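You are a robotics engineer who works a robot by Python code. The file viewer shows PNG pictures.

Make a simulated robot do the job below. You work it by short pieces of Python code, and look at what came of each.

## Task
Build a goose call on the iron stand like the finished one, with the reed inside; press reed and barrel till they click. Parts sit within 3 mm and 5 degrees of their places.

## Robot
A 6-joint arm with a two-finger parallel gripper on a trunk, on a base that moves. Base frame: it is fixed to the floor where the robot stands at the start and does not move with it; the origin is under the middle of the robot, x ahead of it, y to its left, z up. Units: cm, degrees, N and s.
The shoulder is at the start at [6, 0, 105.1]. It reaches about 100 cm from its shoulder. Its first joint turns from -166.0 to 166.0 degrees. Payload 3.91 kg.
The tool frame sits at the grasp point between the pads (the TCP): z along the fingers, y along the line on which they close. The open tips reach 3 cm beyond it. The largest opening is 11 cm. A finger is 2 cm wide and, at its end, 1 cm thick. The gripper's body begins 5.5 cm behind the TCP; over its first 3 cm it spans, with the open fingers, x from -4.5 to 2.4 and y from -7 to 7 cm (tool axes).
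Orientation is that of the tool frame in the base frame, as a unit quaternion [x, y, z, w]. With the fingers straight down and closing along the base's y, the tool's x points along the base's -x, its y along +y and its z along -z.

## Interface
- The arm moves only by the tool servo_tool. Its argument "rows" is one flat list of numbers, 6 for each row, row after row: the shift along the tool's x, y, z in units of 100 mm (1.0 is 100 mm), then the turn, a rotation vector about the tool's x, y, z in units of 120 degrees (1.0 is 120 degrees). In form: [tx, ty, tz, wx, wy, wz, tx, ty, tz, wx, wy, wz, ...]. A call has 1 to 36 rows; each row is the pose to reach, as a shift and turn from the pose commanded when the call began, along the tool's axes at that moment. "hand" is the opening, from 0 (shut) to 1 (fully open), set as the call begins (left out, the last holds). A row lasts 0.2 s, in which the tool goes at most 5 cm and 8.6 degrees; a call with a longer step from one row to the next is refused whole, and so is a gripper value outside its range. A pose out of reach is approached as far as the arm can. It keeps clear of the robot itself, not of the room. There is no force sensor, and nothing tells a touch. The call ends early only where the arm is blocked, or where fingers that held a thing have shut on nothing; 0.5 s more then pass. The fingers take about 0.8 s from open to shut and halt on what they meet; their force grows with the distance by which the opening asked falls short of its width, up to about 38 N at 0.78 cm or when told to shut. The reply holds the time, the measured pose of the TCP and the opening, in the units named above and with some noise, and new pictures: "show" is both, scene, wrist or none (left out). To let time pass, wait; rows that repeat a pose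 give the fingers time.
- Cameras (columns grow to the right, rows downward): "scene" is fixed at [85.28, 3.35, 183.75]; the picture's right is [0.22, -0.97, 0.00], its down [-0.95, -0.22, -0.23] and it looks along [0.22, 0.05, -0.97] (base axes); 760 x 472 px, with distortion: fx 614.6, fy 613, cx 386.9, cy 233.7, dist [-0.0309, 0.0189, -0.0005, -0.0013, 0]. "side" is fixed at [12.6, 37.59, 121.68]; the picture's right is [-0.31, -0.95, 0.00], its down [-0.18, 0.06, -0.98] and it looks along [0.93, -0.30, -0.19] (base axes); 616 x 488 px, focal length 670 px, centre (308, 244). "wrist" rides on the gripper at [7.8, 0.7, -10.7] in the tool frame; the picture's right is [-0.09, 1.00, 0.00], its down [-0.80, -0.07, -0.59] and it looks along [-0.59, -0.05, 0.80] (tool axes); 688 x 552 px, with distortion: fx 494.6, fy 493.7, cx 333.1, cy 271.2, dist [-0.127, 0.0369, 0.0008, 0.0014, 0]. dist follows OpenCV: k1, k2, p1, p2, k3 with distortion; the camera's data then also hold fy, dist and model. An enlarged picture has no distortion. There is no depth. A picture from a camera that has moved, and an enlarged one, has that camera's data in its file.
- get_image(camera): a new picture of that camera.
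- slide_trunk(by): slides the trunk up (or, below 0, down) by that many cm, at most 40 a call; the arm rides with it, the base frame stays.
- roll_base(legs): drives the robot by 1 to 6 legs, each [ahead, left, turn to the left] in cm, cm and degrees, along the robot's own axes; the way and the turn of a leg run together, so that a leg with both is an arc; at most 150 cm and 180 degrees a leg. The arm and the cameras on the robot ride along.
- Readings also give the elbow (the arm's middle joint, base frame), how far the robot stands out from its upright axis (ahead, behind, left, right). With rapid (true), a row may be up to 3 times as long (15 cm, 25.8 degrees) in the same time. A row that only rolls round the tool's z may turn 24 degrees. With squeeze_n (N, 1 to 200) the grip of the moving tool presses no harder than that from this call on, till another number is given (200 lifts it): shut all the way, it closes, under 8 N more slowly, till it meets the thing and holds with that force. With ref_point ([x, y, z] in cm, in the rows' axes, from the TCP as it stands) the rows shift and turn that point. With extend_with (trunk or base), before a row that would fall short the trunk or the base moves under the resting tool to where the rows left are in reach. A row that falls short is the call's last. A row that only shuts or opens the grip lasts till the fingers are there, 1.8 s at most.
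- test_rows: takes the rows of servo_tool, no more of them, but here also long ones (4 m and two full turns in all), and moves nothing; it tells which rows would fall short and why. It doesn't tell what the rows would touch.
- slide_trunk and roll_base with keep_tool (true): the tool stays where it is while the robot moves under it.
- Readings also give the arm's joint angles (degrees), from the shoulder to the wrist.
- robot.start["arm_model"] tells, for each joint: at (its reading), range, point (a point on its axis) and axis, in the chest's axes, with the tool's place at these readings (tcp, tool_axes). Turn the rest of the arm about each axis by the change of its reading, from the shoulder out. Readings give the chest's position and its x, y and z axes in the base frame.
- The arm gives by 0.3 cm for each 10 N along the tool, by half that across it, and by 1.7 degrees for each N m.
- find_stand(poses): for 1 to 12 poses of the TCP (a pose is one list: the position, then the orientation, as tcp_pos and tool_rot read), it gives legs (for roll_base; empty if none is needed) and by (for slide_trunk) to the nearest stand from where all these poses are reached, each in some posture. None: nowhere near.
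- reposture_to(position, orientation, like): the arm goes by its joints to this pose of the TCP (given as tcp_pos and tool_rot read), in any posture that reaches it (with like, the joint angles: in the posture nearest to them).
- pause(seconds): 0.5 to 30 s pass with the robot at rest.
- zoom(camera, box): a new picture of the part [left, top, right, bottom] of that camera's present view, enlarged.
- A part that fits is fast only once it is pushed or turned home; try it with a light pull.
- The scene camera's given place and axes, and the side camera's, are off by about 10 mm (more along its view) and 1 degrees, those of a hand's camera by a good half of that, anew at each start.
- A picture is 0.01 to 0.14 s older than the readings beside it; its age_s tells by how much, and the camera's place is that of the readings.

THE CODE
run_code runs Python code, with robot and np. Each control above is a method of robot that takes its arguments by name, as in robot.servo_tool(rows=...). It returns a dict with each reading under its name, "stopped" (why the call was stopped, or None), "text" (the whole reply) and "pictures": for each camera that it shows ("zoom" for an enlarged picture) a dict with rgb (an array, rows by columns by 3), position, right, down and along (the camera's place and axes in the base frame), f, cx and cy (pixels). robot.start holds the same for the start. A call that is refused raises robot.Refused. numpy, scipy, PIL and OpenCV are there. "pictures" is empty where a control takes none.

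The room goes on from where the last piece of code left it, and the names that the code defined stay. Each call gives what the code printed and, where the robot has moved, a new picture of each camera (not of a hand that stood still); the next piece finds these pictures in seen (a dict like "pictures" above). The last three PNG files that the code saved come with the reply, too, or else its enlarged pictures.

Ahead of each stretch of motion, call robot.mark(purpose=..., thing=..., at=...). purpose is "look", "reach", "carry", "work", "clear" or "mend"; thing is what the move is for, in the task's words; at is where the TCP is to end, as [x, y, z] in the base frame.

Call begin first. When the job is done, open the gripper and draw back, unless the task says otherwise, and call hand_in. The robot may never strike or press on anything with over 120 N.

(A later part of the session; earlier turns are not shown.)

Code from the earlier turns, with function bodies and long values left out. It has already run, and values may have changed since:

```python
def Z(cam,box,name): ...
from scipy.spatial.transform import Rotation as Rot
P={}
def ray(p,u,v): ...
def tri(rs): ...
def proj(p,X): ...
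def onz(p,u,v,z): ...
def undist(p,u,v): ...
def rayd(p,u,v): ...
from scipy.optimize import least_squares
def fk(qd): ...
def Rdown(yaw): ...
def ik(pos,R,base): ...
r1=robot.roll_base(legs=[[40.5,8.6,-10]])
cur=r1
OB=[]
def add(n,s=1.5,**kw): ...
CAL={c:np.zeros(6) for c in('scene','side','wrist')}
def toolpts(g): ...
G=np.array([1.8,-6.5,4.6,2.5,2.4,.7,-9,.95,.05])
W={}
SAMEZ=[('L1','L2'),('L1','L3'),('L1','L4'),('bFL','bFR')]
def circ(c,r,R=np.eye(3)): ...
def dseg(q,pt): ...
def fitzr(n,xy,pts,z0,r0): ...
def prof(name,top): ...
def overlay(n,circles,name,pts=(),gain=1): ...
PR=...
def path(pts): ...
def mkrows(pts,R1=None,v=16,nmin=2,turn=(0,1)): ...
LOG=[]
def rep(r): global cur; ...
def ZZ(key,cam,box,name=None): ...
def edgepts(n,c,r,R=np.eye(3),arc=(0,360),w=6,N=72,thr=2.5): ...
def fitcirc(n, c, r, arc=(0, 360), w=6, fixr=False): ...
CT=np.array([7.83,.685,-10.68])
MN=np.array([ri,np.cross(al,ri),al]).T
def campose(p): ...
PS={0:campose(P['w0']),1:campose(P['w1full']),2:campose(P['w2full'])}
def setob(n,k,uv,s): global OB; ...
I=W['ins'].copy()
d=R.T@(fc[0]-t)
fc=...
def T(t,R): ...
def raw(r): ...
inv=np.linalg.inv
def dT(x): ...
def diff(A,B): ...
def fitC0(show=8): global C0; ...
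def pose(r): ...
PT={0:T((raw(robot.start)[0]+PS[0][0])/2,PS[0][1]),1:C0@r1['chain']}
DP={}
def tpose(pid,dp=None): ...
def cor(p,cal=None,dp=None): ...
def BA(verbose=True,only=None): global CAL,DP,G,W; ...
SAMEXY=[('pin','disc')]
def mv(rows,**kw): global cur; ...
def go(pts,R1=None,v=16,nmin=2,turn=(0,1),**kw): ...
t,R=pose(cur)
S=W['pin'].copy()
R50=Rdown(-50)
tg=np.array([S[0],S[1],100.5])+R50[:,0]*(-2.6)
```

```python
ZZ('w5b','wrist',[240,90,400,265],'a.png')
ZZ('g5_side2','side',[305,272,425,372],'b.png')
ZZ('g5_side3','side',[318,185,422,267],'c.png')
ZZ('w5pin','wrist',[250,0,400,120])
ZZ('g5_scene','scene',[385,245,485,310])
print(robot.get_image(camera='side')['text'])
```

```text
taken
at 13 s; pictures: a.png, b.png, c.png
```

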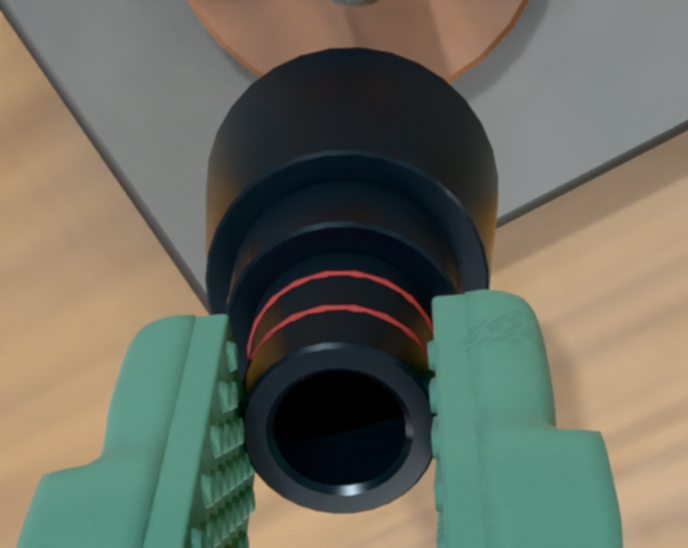

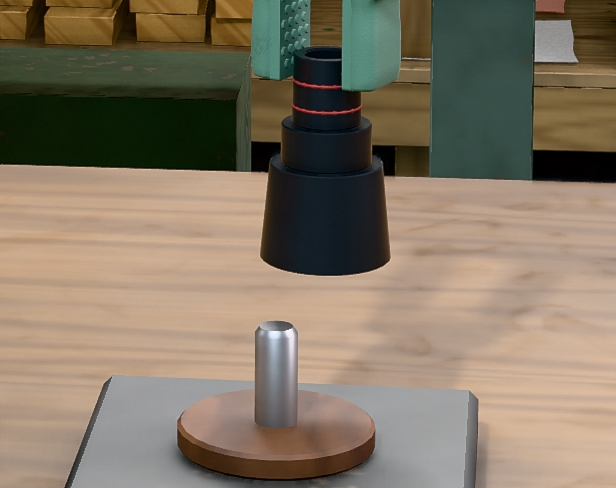

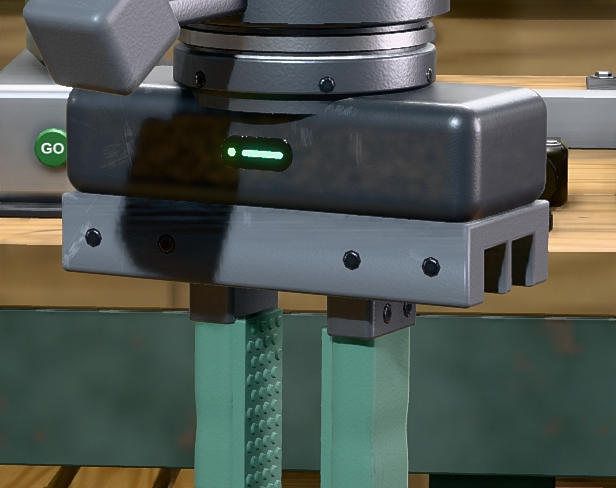

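```python
add('g5_side3',s1=(93.5,237.5),s2=(167,243.5),s3=(351.5,259.5),s4=(431,266.5),led=(231.5,152))
fc=fitcirc('w5',onz(cor(P['w5']),341,142.5,W['pin'][2]),.51,w=4);print(fc)
setob('w5','pin',(341,142.5),1.5)
add('w5full',1.5,bFR=(578,112))
BA(only=['pin','disc','band','bar','flange'])
from scipy.ndimage import map_coordinates,gaussian_filter
def fitpart(spec,c0,tilt0=(0,0),ws=(10,6,3,2.5),fixtilt=False,fixz=None,thr=1.0):
    # spec: (picture, depth below top, radius, arc from, arc to) ; arc 0 = toward the camera
    x=np.r_[c0,tilt0].astype(float)
    RR=lambda x:Rot.from_rotvec(np.radians([x[3],x[4],0])).as_matrix()
    for w in ws:
        E=[]
        for n,d,r,a0,a1 in spec:
            p=cor(P[n]);v=p['position']-x[:3];az=np.degrees(np.arctan2(v[1],v[0]))
            e=edgepts(n,x[:3]-RR(x)[:,2]*d,r,RR(x),(az+a0,az+a1),w,max(6,int((a1-a0)/6)),thr)
            E.append((p,d,r,e))
        def f(x):
            R=RR(x);res=[]
            for p,d,r,e in E:
                if len(e)==0: continue
                q=proj(p,circ(x[:3]-R[:,2]*d,r,R));i=np.linalg.norm(e[:,None]-q[None,:-1],axis=2).argmin(1)
                tg=q[i+1]-q[i];tg/=np.linalg.norm(tg,axis=1)[:,None];dd=e-q[i];res+=list(dd[:,0]*tg[:,1]-dd[:,1]*tg[:,0])
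            if fixtilt: res+=list((x[3:]-tilt0)*5)*200
            if fixz is not None: res+=[(x[2]-fixz)*50]*200
            return np.array(res)
        s=least_squares(f,x,loss='cauchy',f_scale=w/4);x=s.x
    print('fit',x,'n',[len(e[3]) for e in E],'med',np.median(np.abs(s.fun[:sum(len(e[3]) for e in E)])).round(2))
    return x[:3],RR(x)
def prof(name,top,R=np.eye(3)): return [(np.array(top)-R[:,2]*d,r,R) for d,r in PR[name]]
c0=tri([ray(cor(P['w5b']),338,428),ray(cor(P['g5_side2']),327,54)]);print(c0)
spec=[('w5b',0,1.01,-60,60),('w5b',0,1.01,110,250),('w5b',6.38,1.99,-70,70),('g5_side2',6.38,1.99,-85,85)]
c,Rp=fitpart(spec,c0[0])
t,R=tpose(5);print('top in tool',R.T@(c-t),'bottom in tool',R.T@(c-6.38*Rp[:,2]-t))
overlay('w5b',prof('ins',c,Rp),'a.png',gain=1.6);overlay('g5_side2',prof('ins',c,Rp)+prof('pin',W['pin']),'b.png',gain=1.5);overlay('w5pin',prof('pin',W['pin']),'c.png')
```

```text
(array([100.653,   1.864,  90.379]), np.float64(0.518), array([340.35 , 141.712]), 58, 0.0046)
scene [ 0.524 -0.501 -0.284 -0.036 -0.713 -0.123] [0.147 0.203 0.175 0.13  0.092 0.101]
side [ 0.243 -0.393  0.205  0.413 -0.406  0.517] [0.214 0.218 0.165 0.127 0.128 0.07 ]
wrist [ 0.514  0.336 -0.315  0.673 -0.098  0.062] [0.022 0.045 0.056 0.135 0.11  0.097]
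band [111.924  19.291  87.085] [0.067 0.054 0.076]
bar [106.806  26.834  93.696] [0.049 0.046 0.063]
disc [100.636   1.8    87.263] [0.071 0.063 0.131]
flange [114.868  29.069  87.699] [0.064 0.051 0.068]
pin [100.636   1.8    90.356] [0.07  0.062 0.08 ]
pose 1 [-0.007  0.07   0.043 -0.029 -0.005  0.044]
pose 2 [-0.019  0.075  0.019 -0.032 -0.066 -0.056]
pose 3 [-0.009 -0.036 -0.059 -0.001  0.015  0.006]
pose 5 [ 0.002 -0.064 -0.018 -0.024  0.058 -0.019]
rms 0.38208778341596455 []
(array([102.107,  -0.393,  98.257]), [0.01, 0.01])
fit [102.131  -0.384  98.287  -0.069  -0.159] n [20, 23, 23, 28] med 0.23
top in tool [-0.108  0.008  2.231] bottom in tool [-0.132  0.014  8.611]
at 13 s; pictures: a.png, b.png, c.png
```

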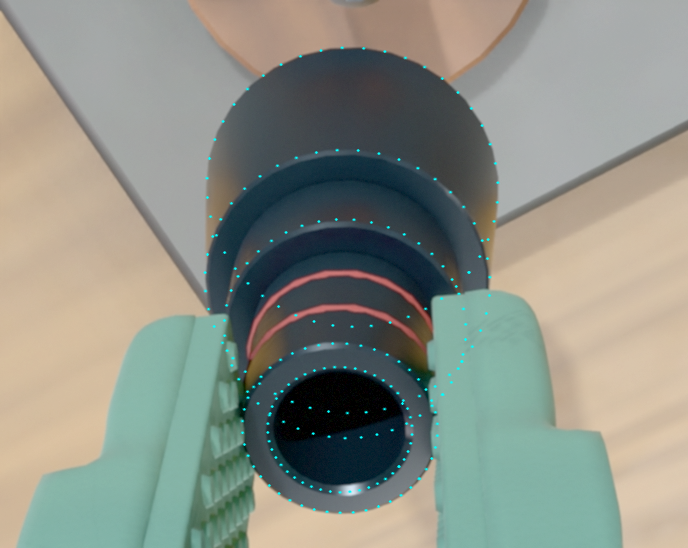

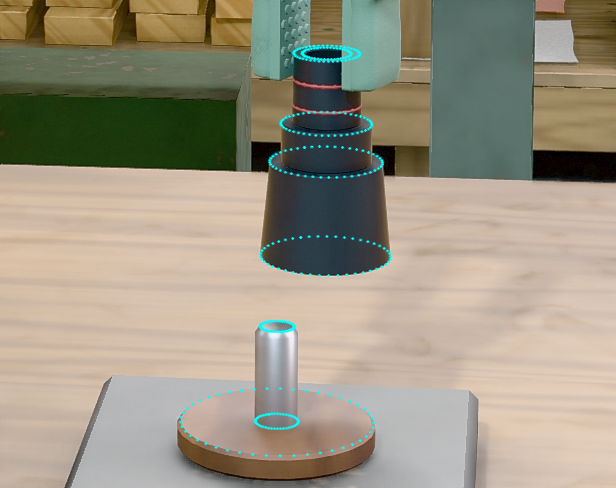

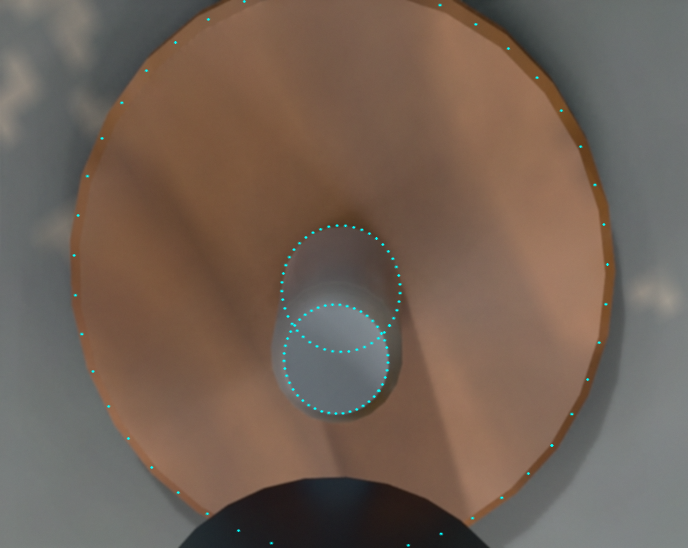

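```python
S=W['pin'].copy();bot=c-6.38*Rp[:,2]
d=S+[0,0,.5]-bot;t,R=pose(cur)
go([t+d*[1,1,.3],t+d],v=10,nmin=3)
ZZ('w6','wrist',[225,40,425,265]);ZZ('g6_side','side',[300,275,420,375])
spec=[('w6',0,1.01,-60,60),('w6',0,1.01,110,250),('w6',6.38,1.99,-70,70),('g6_side',6.38,1.99,-85,85)]
c6,Rp6=fitpart(spec,c+d,ws=(14,8,4,2.5))
t,R=tpose(6);print('top in tool',R.T@(c6-t),'bottom',c6-6.38*Rp6[:,2],'pin',S)
Dz=S-[0,0,3.08]
print(fitpart([('w5pin',0,2.97,-110,110)],Dz,fixtilt=True,fixz=Dz[2])[0],fitpart([('w6',0,2.97,-100,100)],Dz,fixtilt=True,fixz=Dz[2])[0])
overlay('w6',prof('ins',c6,Rp6)+prof('pin',S),'a.png',gain=1.3);overlay('g6_side',prof('ins',c6,Rp6)+prof('pin',S),'b.png',gain=1.3)
```

```text
t 14.2 cmd [100.594   1.924  99.449] meas-cmd [-0.23 -0.11 -0.18  0.05  0.19 -0.19] open 1.95 stopped None
fit [100.693   1.767  97.074   0.276  -0.121] n [15, 22, 23, 23] med 0.4
top in tool [-0.184 -0.025  2.375] bottom [100.707   1.798  90.694] pin [100.636   1.8    90.356]
fit [100.639   1.829  87.276   0.     -0.   ] n [24] med 0.73
fit [100.734   1.905  87.276  -0.      0.   ] n [27] med 0.38
[100.639   1.829  87.276] [100.734   1.905  87.276]
at 14 s; pictures: scene, wrist, side, a.png, b.png
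```

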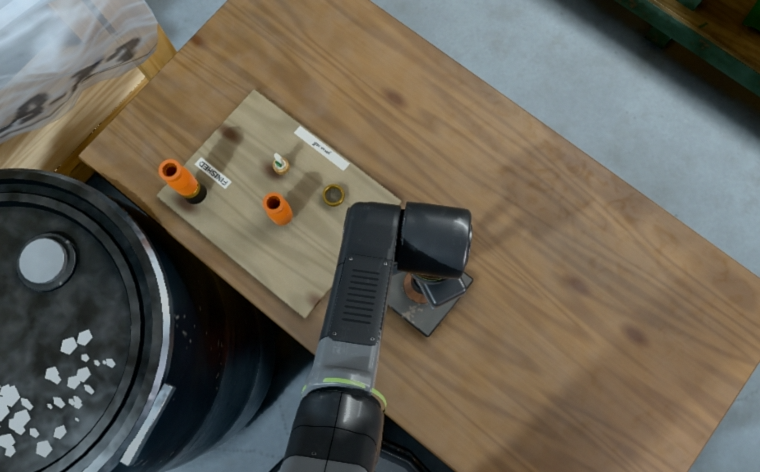

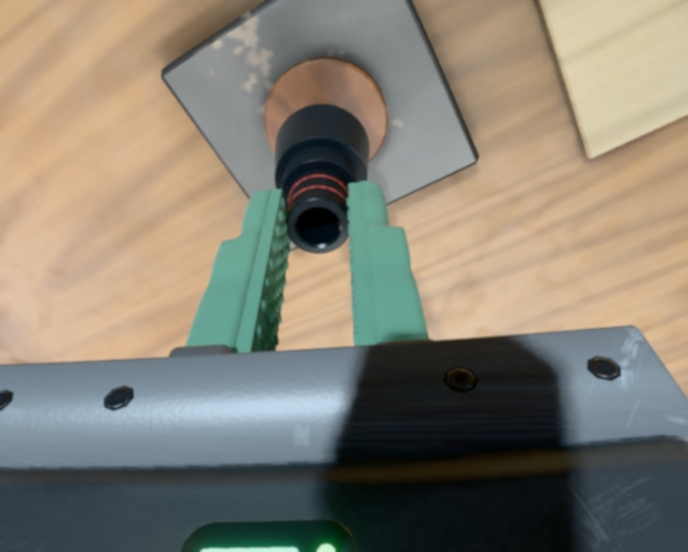

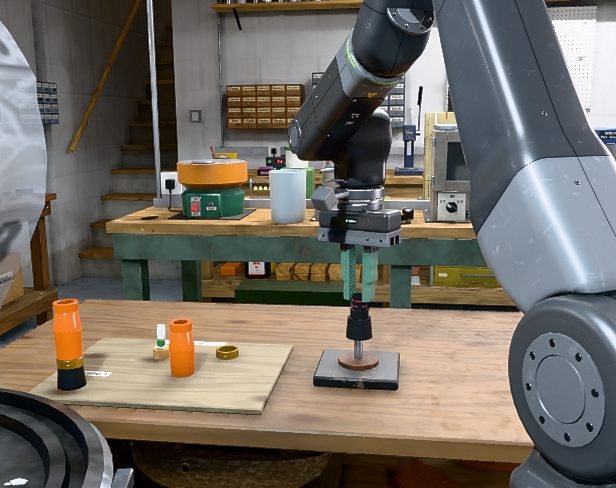

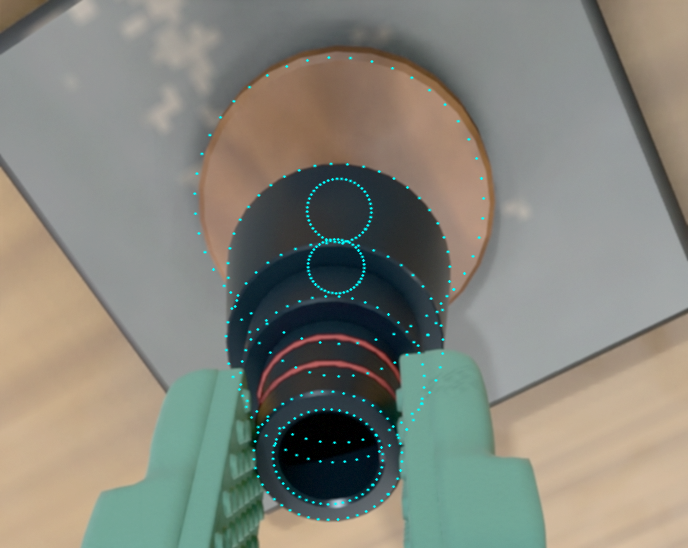

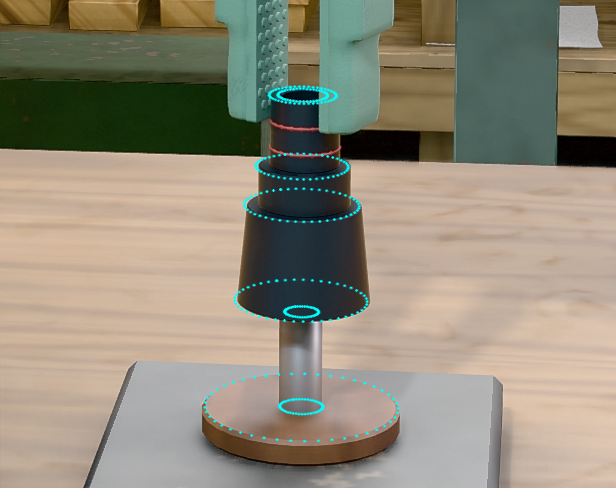

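```python
t,R=pose(cur);q=t+R[:,1]*.08
robot.mark(purpose='carry',thing='black insert onto the iron stand',at=[float(q[0]),float(q[1]),95.85])
go([q-[0,0,.3],[q[0],q[1],95.85]],v=4.5)
ZZ('w7','wrist',[225,40,425,265]);ZZ('g7_side','side',[305,295,415,385])
top=np.array([S[0],S[1],87.33+6.38])
overlay('w7',prof('ins',top)+prof('pin',S)[2:],'a.png',gain=1.3);overlay('g7_side',prof('ins',top),'b.png',gain=1.3)
```

```text
t 15.8 cmd [100.655   1.975  95.85 ] meas-cmd [-0.17 -0.08  0.2  -0.05  0.09 -0.29] open 1.95 stopped None
at 16 s; pictures: scene, wrist, side, a.png, b.png
```

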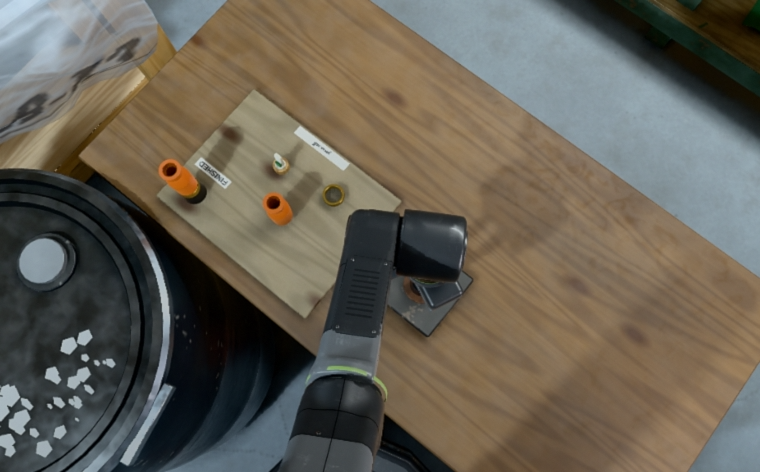

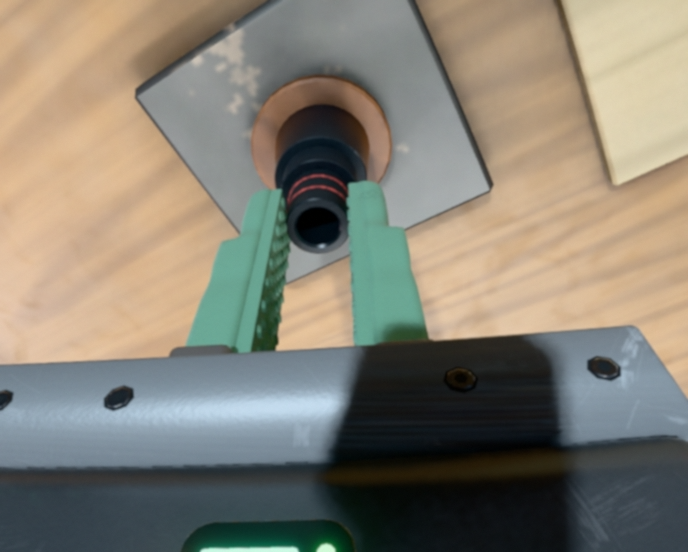

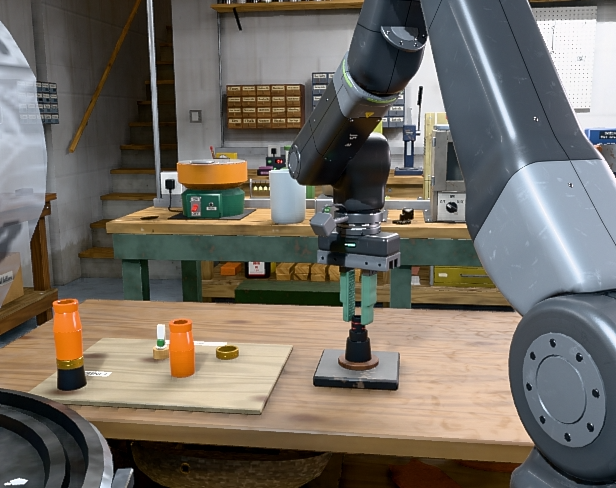

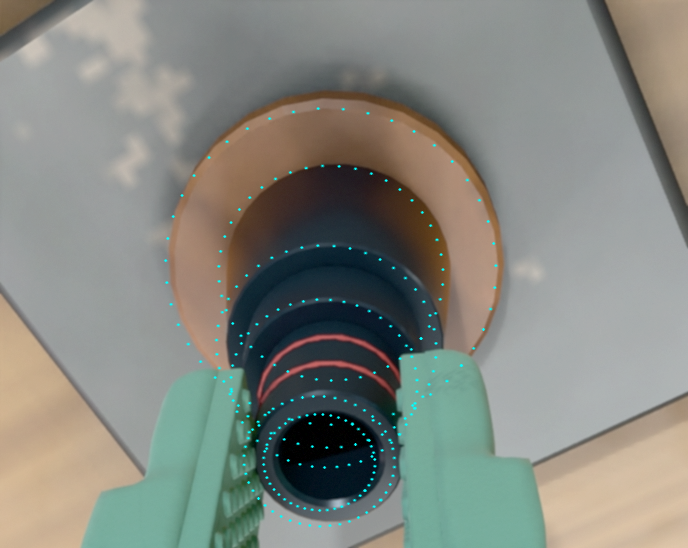

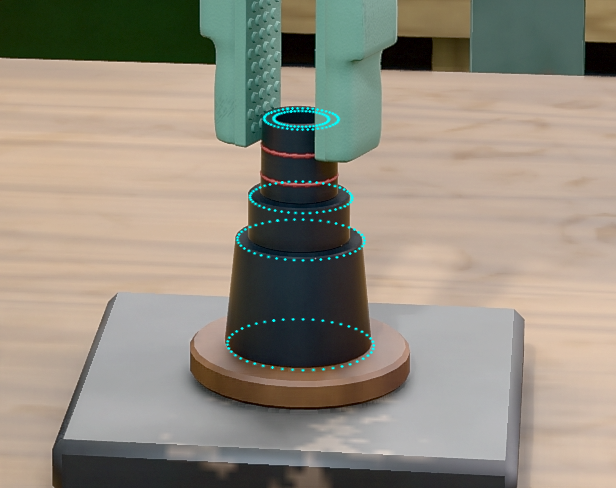

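```python
t,R=pose(cur)
robot.mark(purpose='clear',thing='black insert on the iron stand',at=[float(t[0]),float(t[1]),99])
mv([0.]*6,hand=5.5/11)
ZZ('w8','wrist',[225,40,425,265]);ZZ('g8_side','side',[305,295,415,385]);ZZ('g8_side3','side',[305,215,409,297])
c8,R8=fitpart([('w8',0,1.01,0,360),('w8',6.38,1.99,-60,60),('g8_side',6.38,1.99,-85,85),('g8_side',0,1.01,95,265)],top)
D=W['band'].copy()
robot.mark(purpose='reach',thing='brass band of the goose call',at=[float(D[0]),float(D[1]),89.1])
go([[t[0],t[1],101.5],[D[0],D[1],99],[D[0],D[1],92.0]],R50,v=20)
ZZ('w9','wrist',[210,60,430,240]);ZZ('g9_side','side',[172,290,284,380]);ZZ('g9_side3','side',[175,235,279,317],'c.png')
c9,_=fitpart([('w9',0,1.78,100,260),('w9',1.15,1.79,-70,70)],D,fixtilt=True,fixz=D[2])
print(D,c9)
t,R=pose(cur)
overlay('w9',prof('band',c9),'a.png');overlay('g9_side',prof('band',D),'b.png',pts=[t+R@[q*G[7],s*(cur['opening']/2+G[8]),3] for s in(1,-1) for q in(1,-1)])
```

```text
t 16.7 cmd [100.655   1.975  95.85 ] meas-cmd [-0.17 -0.03  0.03  0.02  0.16 -0.26] open 5.55 stopped None
fit [100.736   1.871  93.739   0.009  -0.192] n [42, 20, 27, 26] med 0.3
t 19.3 cmd [111.924  19.291  92.   ] meas-cmd [-0.05  0.04 -0.02 -0.03  0.2  -0.27] open 5.55 stopped None
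fit [111.963  19.234  87.085   0.      0.   ] n [19, 12] med 0.4
[111.924  19.291  87.085] [111.963  19.234  87.085]
at 19 s; pictures: scene, wrist, side, c.png, a.png, b.png
```

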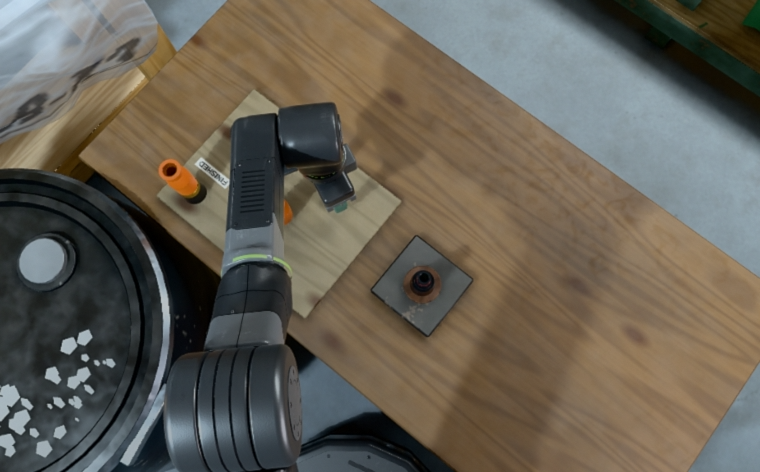

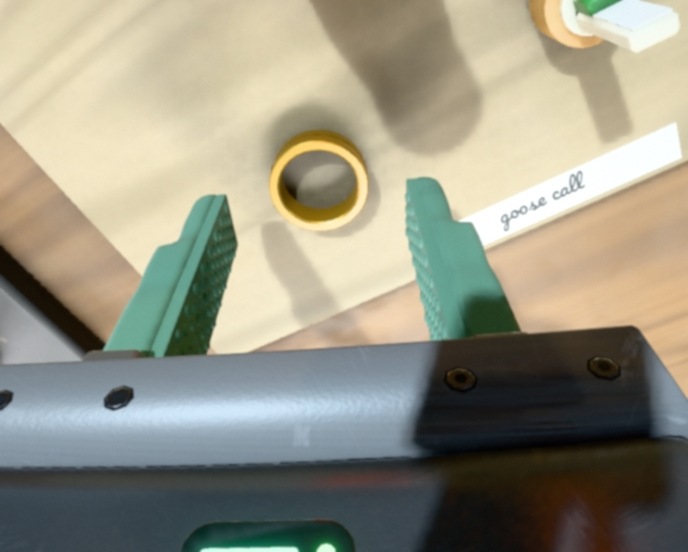

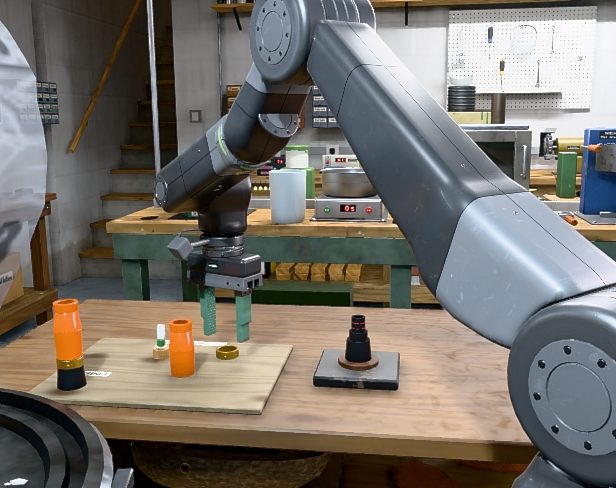

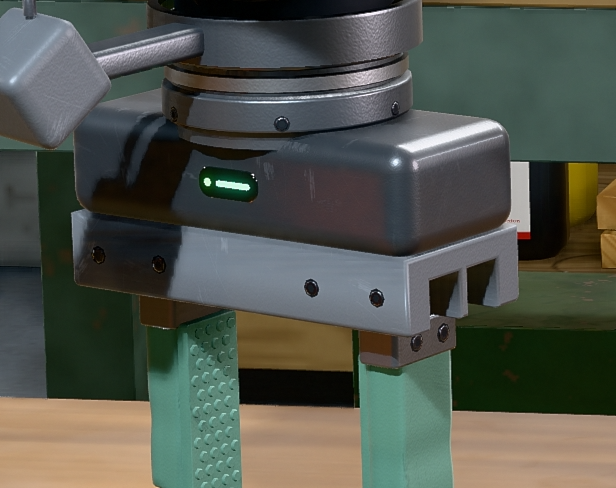

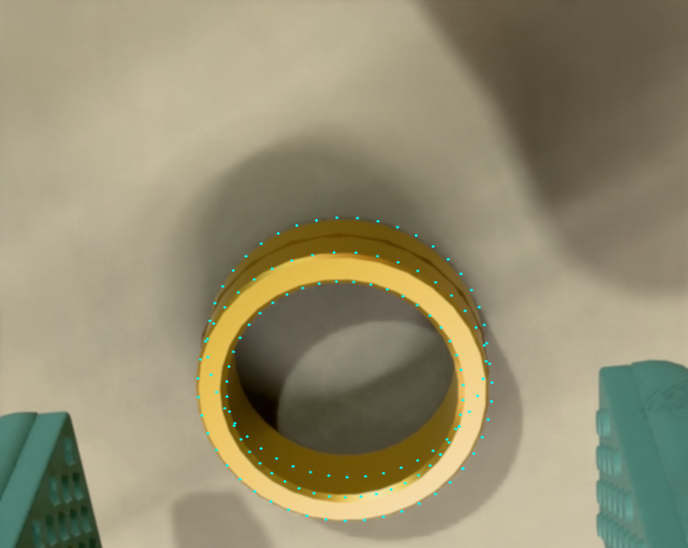

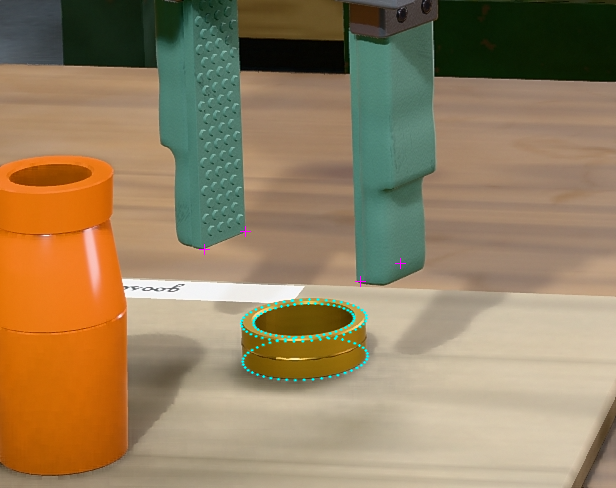

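```python
ZZ('w9reed','wrist',[500,0,688,170]);ZZ('ins2_scene','scene',[362,245,482,320]);ZZ('ins2_side','side',[305,300,409,382]);ZZ('w9full','wrist',[0,0,688,552])
go([[c9[0],c9[1],89.1]],v=10,nmin=3)
mv([0.]*6,hand=0,squeeze_n=200)
ZZ('w11','wrist',[210,110,430,290]);ZZ('g11_side','side',[172,300,284,390])
t,R=pose(cur)
c11,R11=fitpart([('w11',0,1.78,130,230),('w11',0,1.78,-60,60),('w11',1.15,1.79,-50,50),('g11_side',1.15,1.79,-40,20)],c9,fixtilt=True)
print(R.T@(c11-t))
overlay('w11',prof('band',c11),'a.png');overlay('g11_side',prof('band',c11),'b.png');overlay('w9reed',prof('flange',W['flange']),'c.png',pts=[W['L1'],W['L2']])
```

```text
t 20.2 cmd [111.963  19.234  89.1  ] meas-cmd [-0.09  0.14 -0.12 -0.06  0.2  -0.26] open 5.55 stopped None
t 21.4 cmd [111.963  19.234  89.1  ] meas-cmd [-0.03  0.1  -0.07 -0.16  0.07  0.22] open 3.35 stopped None
fit [111.948  19.238  87.028   0.      0.001] n [16, 2, 16, 10] med 0.33
[ 0.012 -0.009  2.072]
at 21 s; pictures: scene, wrist, side, a.png, b.png, c.png
```

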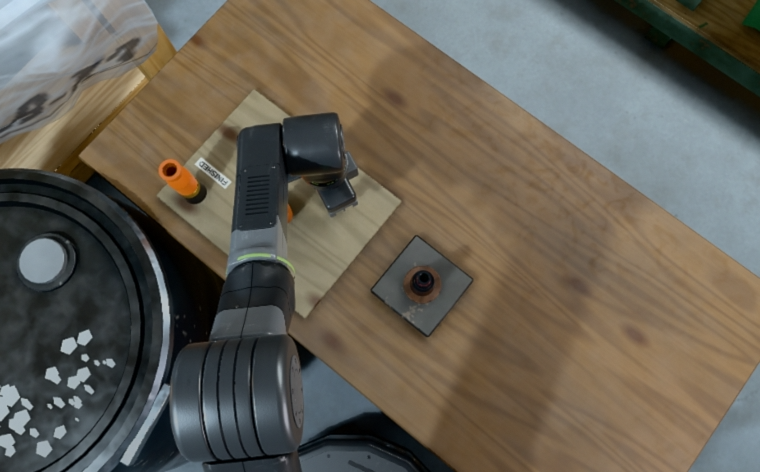

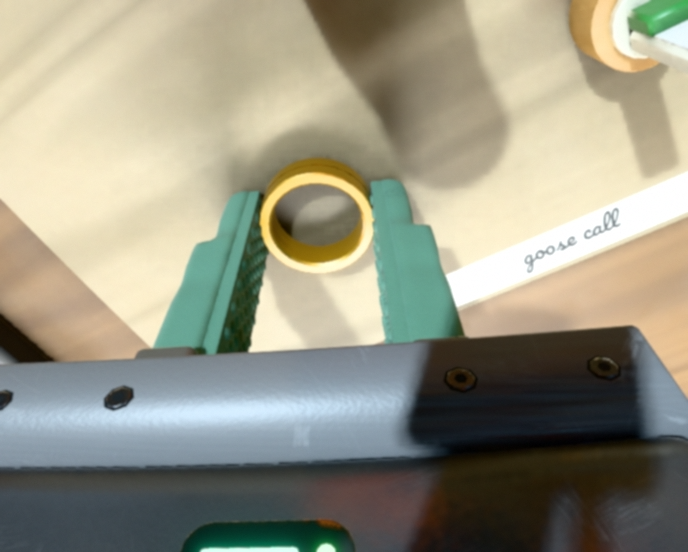

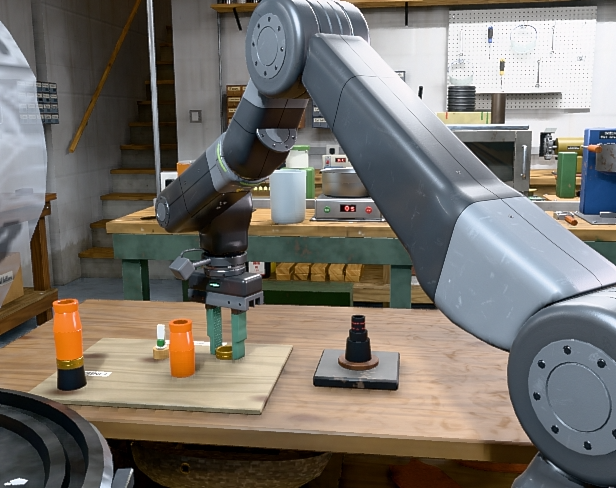

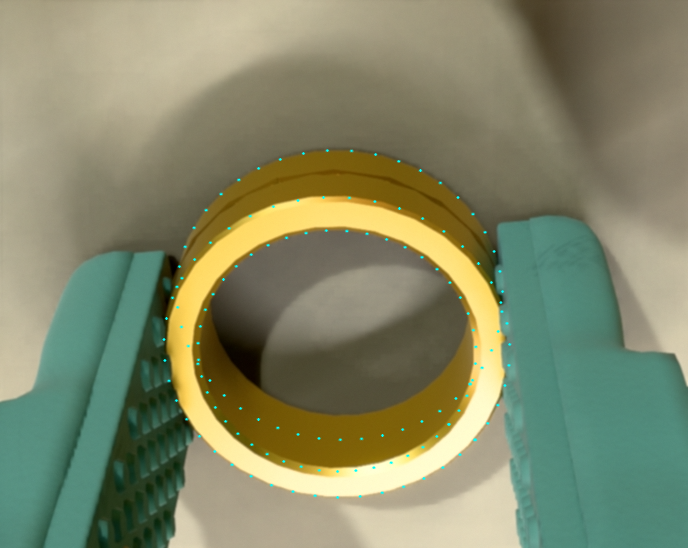

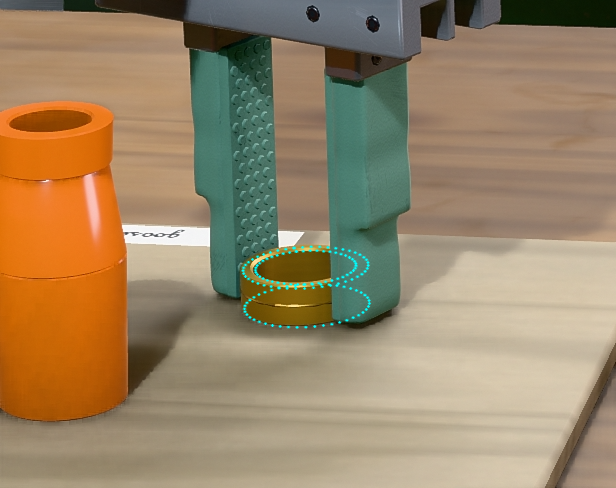

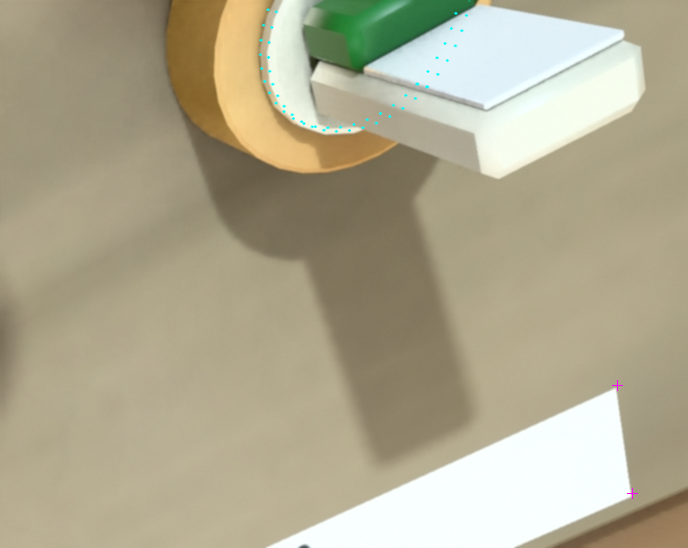

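```python
t,R=pose(cur);A=c8.copy()
robot.mark(purpose='carry',thing='brass band onto the insert',at=[float(A[0]),float(A[1]),93.55])
go([[t[0],t[1],100],[A[0],A[1],102],[A[0],A[1],97.6]],R50,v=16)
ZZ('w12','wrist',[210,70,430,290]);ZZ('g12_side','side',[305,280,415,375])
t,R=pose(cur)
c12,R12=fitpart([('w12',0,1.78,130,230),('w12',0,1.78,-60,60),('w12',1.15,1.79,-50,50),('g12_side',1.15,1.79,-80,20)],t+R@[0,0,2.07])
print(R.T@(c12-t))
a12,_=fitpart([('w12',6.38,1.99,-80,80)],A,fixtilt=True,fixz=A[2])
As,RAs=fitpart([('ins2_scene',0,1.01,0,360),('ins2_scene',6.38,1.99,0,360),('ins2_side',6.38,1.99,-85,85),('ins2_side',0,1.01,95,265)],[S[0],S[1],93.74],ws=(5,3,2.5))
overlay('w12',prof('band',c12,R12)+prof('ins',a12),'a.png');overlay('g12_side',prof('band',c12,R12)+prof('ins',As,RAs),'b.png');overlay('ins2_scene',prof('ins',As,RAs),'c.png',gain=1.6)
```

```text
t 24.5 cmd [100.736   1.871  97.6  ] meas-cmd [-0.22 -0.16  0.02  0.    0.18  0.18] open 3.35 stopped None
fit [100.637   1.933  95.71    2.585  -0.162] n [14, 12, 10, 11] med 0.31
[ 0.111 -0.037  1.89 ]
fit [100.747   2.06   93.739  -0.      0.   ] n [26] med 0.23
fit [100.562   1.861  93.779  -0.236  -0.947] n [37, 43, 28, 28] med 0.45
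at 25 s; pictures: scene, wrist, side, a.png, b.png, c.png
```

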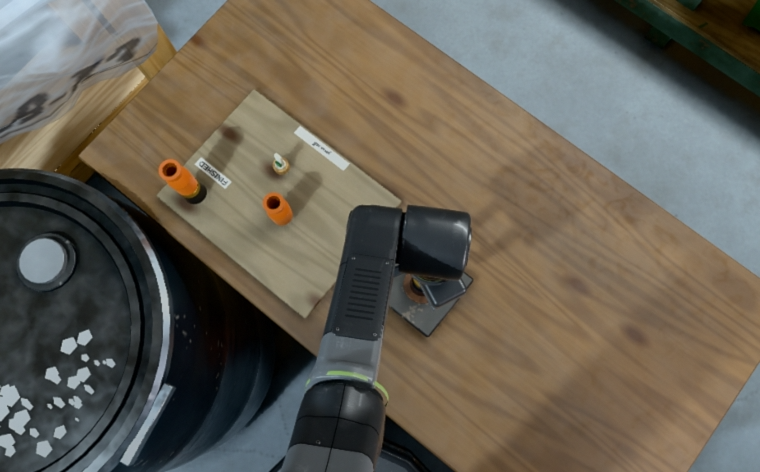

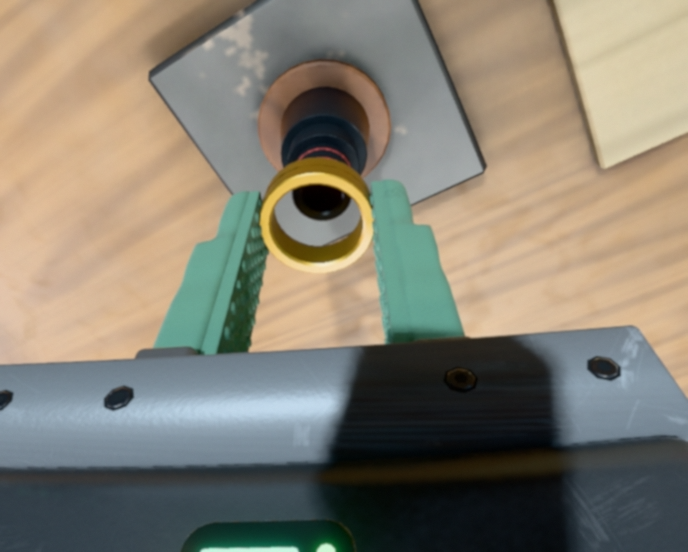

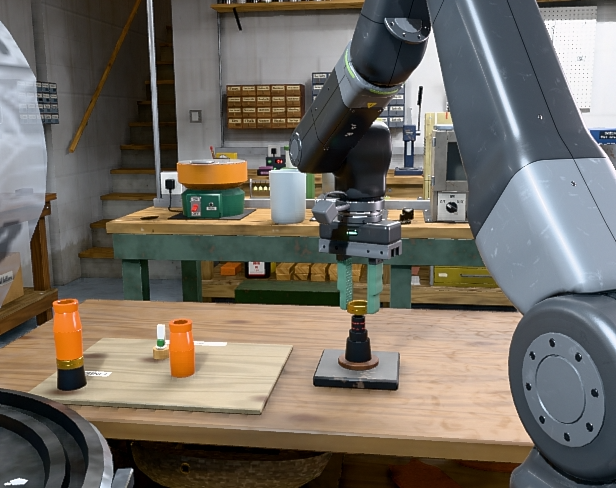

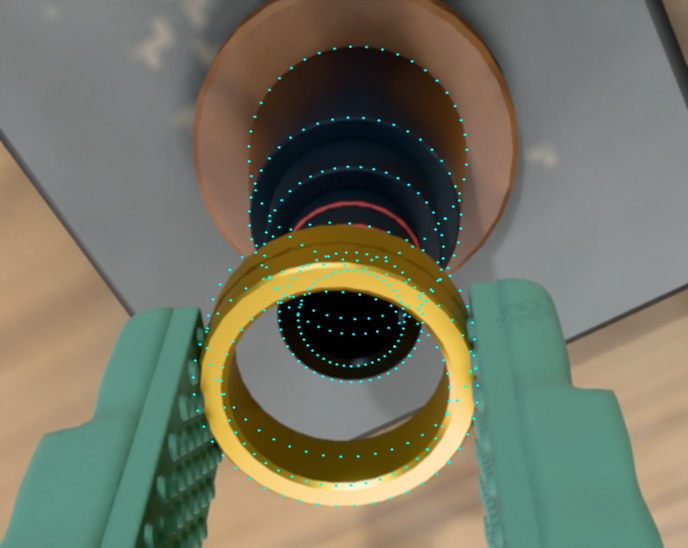

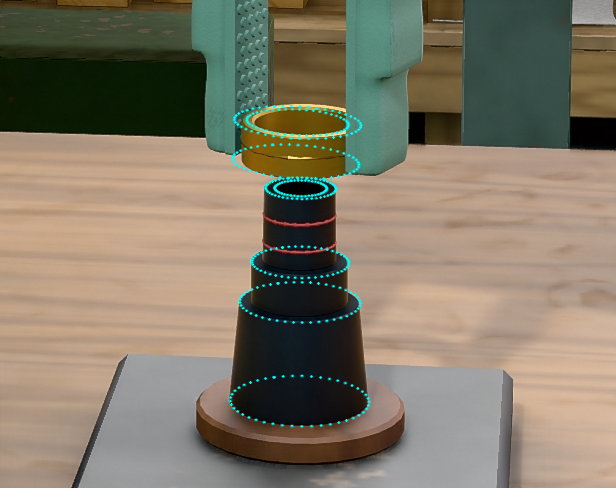

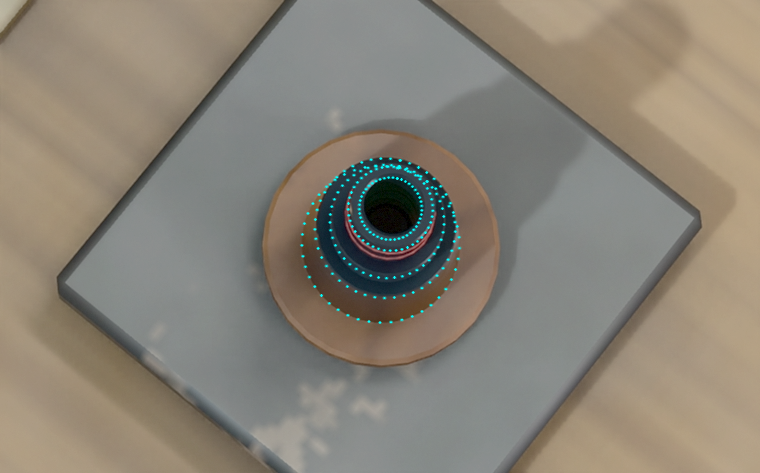

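```python
t,R=pose(cur);q=t+[.02,.16,0]
go([q-[0,0,.6],[q[0],q[1],95.1]],v=6)
ZZ('w13','wrist',[210,70,430,290]);ZZ('g13_side','side',[307,295,411,377])
t,R=pose(cur)
a13,_=fitpart([('w13',6.38,1.99,-70,70),('w13',0,1.01,0,360)],t*[1,1,0]+[0,0,93.76],fixtilt=True)
b13,_=fitpart([('w13',0,1.77,130,230),('w13',1.15,1.78,-50,50)],t+R@[0,0,2.07],fixtilt=True,fixz=t[2]-2.07,ws=(6,3))
print('insert - band',a13-b13)
overlay('w13',prof('band',b13)+prof('ins',a13),'a.png');overlay('g13_side',prof('band',[As[0]+.03,As[1],b13[2]]),'b.png',gain=1.3)
```

```text
t 25.7 cmd [100.756   2.031  95.1  ] meas-cmd [-0.26 -0.01 -0.08 -0.11  0.15  0.16] open 3.35 stopped None
fit [100.819   1.906  93.805  -0.001  -0.001] n [23, 40] med 0.38
fit [100.729   2.05   93.03   -0.     -0.   ] n [13, 16] med 0.45
insert - band [ 0.09  -0.144  0.774]
at 26 s; pictures: scene, wrist, side, a.png, b.png
```

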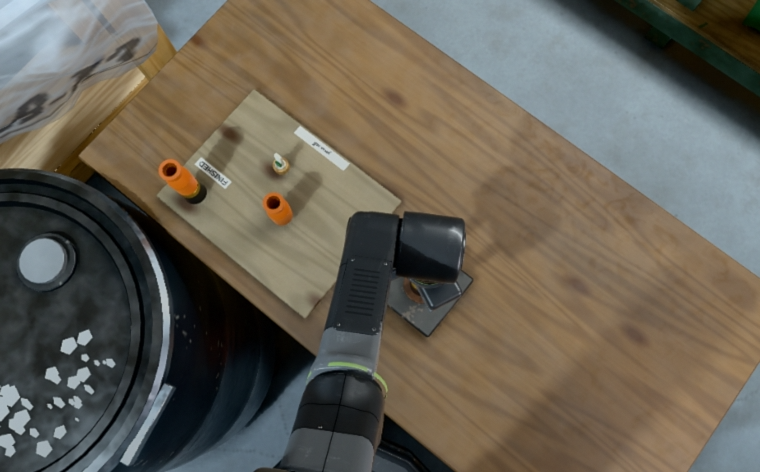

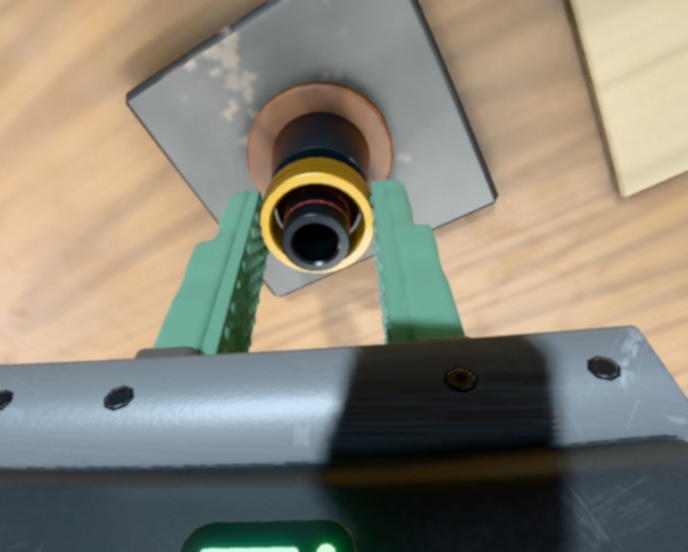

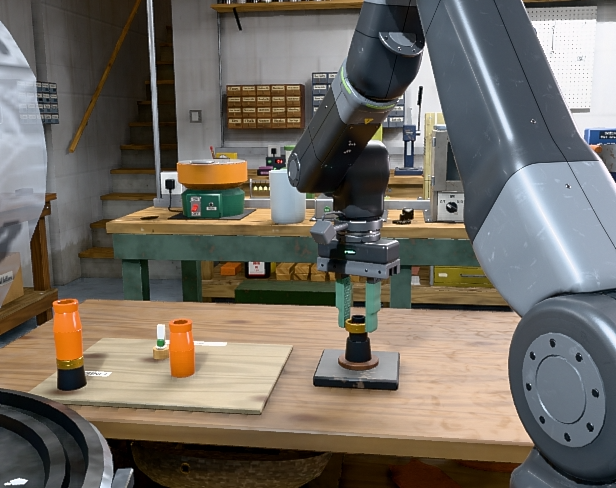

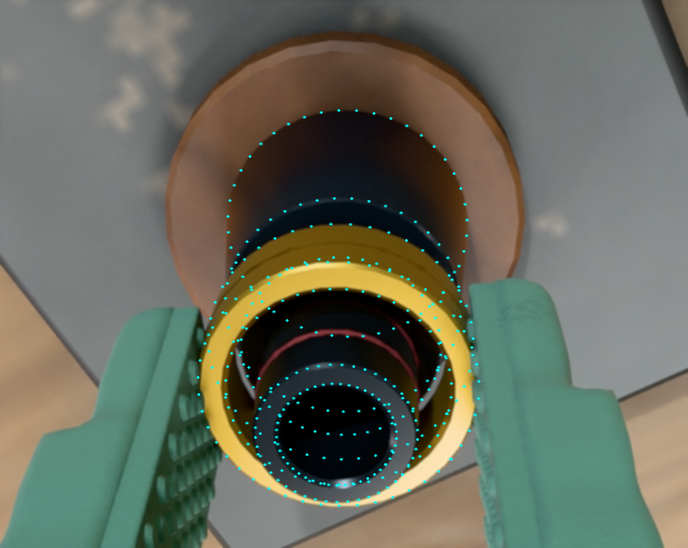

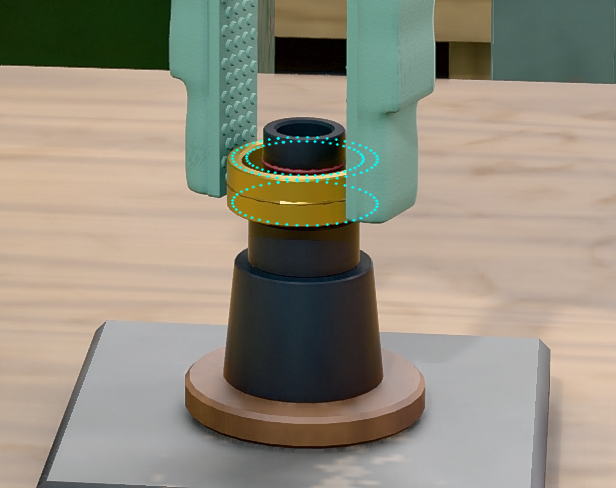

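```python
def rows_to(pts):
    t,R=pose(cur);rows=[]
    for X in pts: rows+=list(R.T@(np.array(X)-t)/10)+[0,0,0]
    return [float(x) for x in rows]
t,R=pose(cur);q=t+[.07,-.11,0]
mv(rows_to([[q[0],q[1],z] for z in(95.05,94.9,94.7,94.4,94.05,93.75,93.55)]))
ZZ('w14','wrist',[210,70,430,290],'a.png');ZZ('g14_side','side',[307,295,411,377])
overlay('g14_side',prof('band',[As[0]+.03,As[1],93.78-2.25]),'b.png',gain=1.3)
```

```text
t 27.4 cmd [100.826   1.921  93.55 ] meas-cmd [-0.25 -0.08  0.02 -0.13  0.23  0.09] open 3.35 stopped None
at 27 s; pictures: scene, wrist, side, a.png, b.png
```

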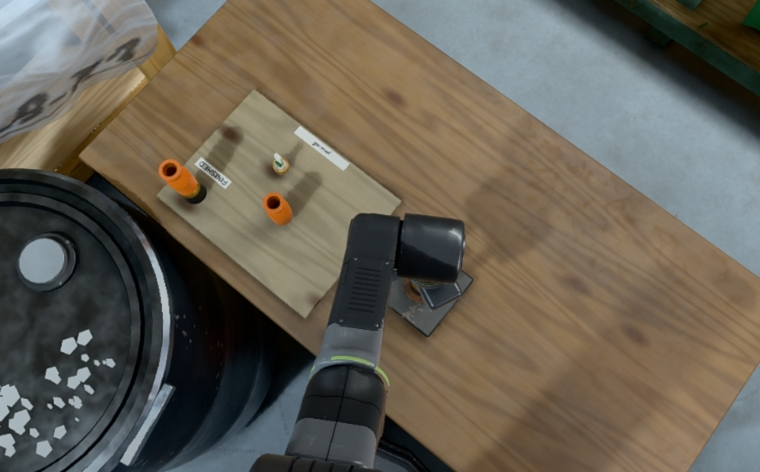

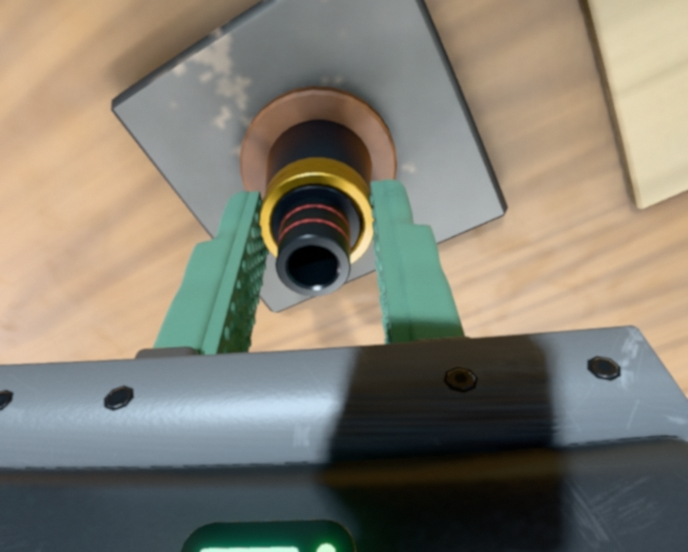

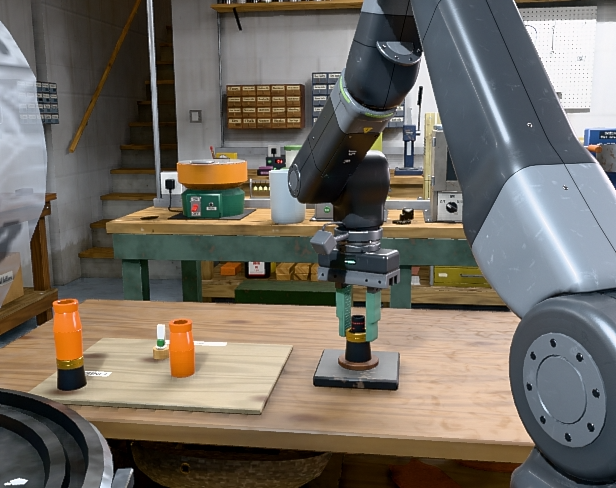

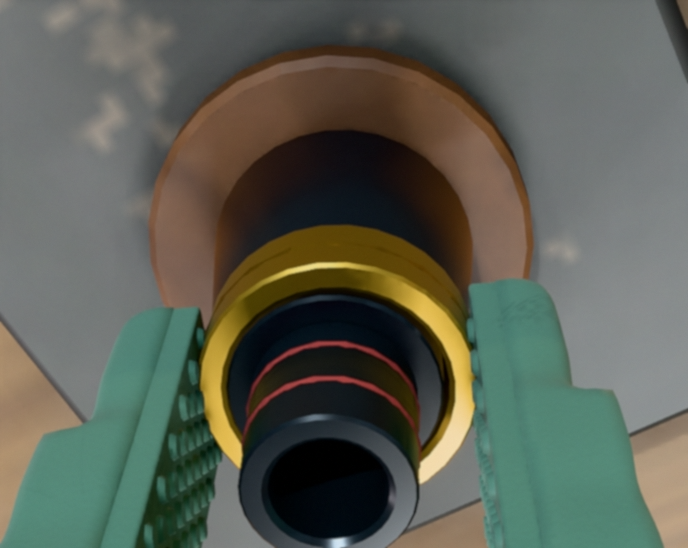

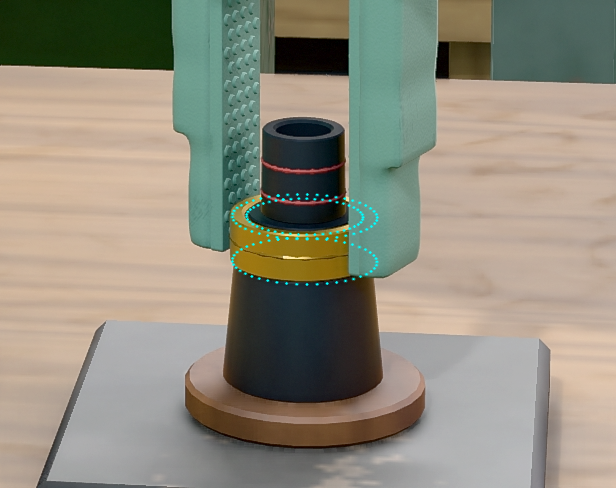

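```python
def TR(*o): return tri([ray(cor(P[n]),u,v) for n,u,v in o])
pa=TR(('w9reed',623,33),('w2b',546,327),('reed_side',237,98),('reed_scene',317,165));pb=TR(('w9reed',485,106),('w2b',489,348),('reed_side',293,99))
print(pa,pb,pa[0]-pb[0],np.degrees(np.arctan2(*(pa[0]-pb[0])[:2])))
F=W['flange'].copy();R26=Rdown(-26)
def box(c,R,x0,x1,hy,z0,z1): return [c+R@[x,y,-z] for x in(x0,x1) for y in(-hy,hy) for z in(z0,z1)]
print(R26.T@(pa[0]-F),R26.T@(pb[0]-F))
bx=box(F,R26,-.45,-.05,.6,0,3.35)
overlay('w9reed',[],'a.png',pts=bx);overlay('reed_scene',prof('flange',F),'b.png',pts=bx);overlay('reed_side',prof('flange',F),'c.png',pts=bx)
```

```text
(array([115.042,  29.54 ,  90.956]), [0.05, 0.02, 0.03, 0.01]) (array([114.586,  28.628,  90.962]), [0.05, 0.06, 0.04]) [ 0.456  0.912 -0.006] 26.582618995860162
[ 0.05   0.5   -3.257] [ 0.06  -0.52  -3.263]
at 27 s; pictures: a.png, b.png, c.png
```

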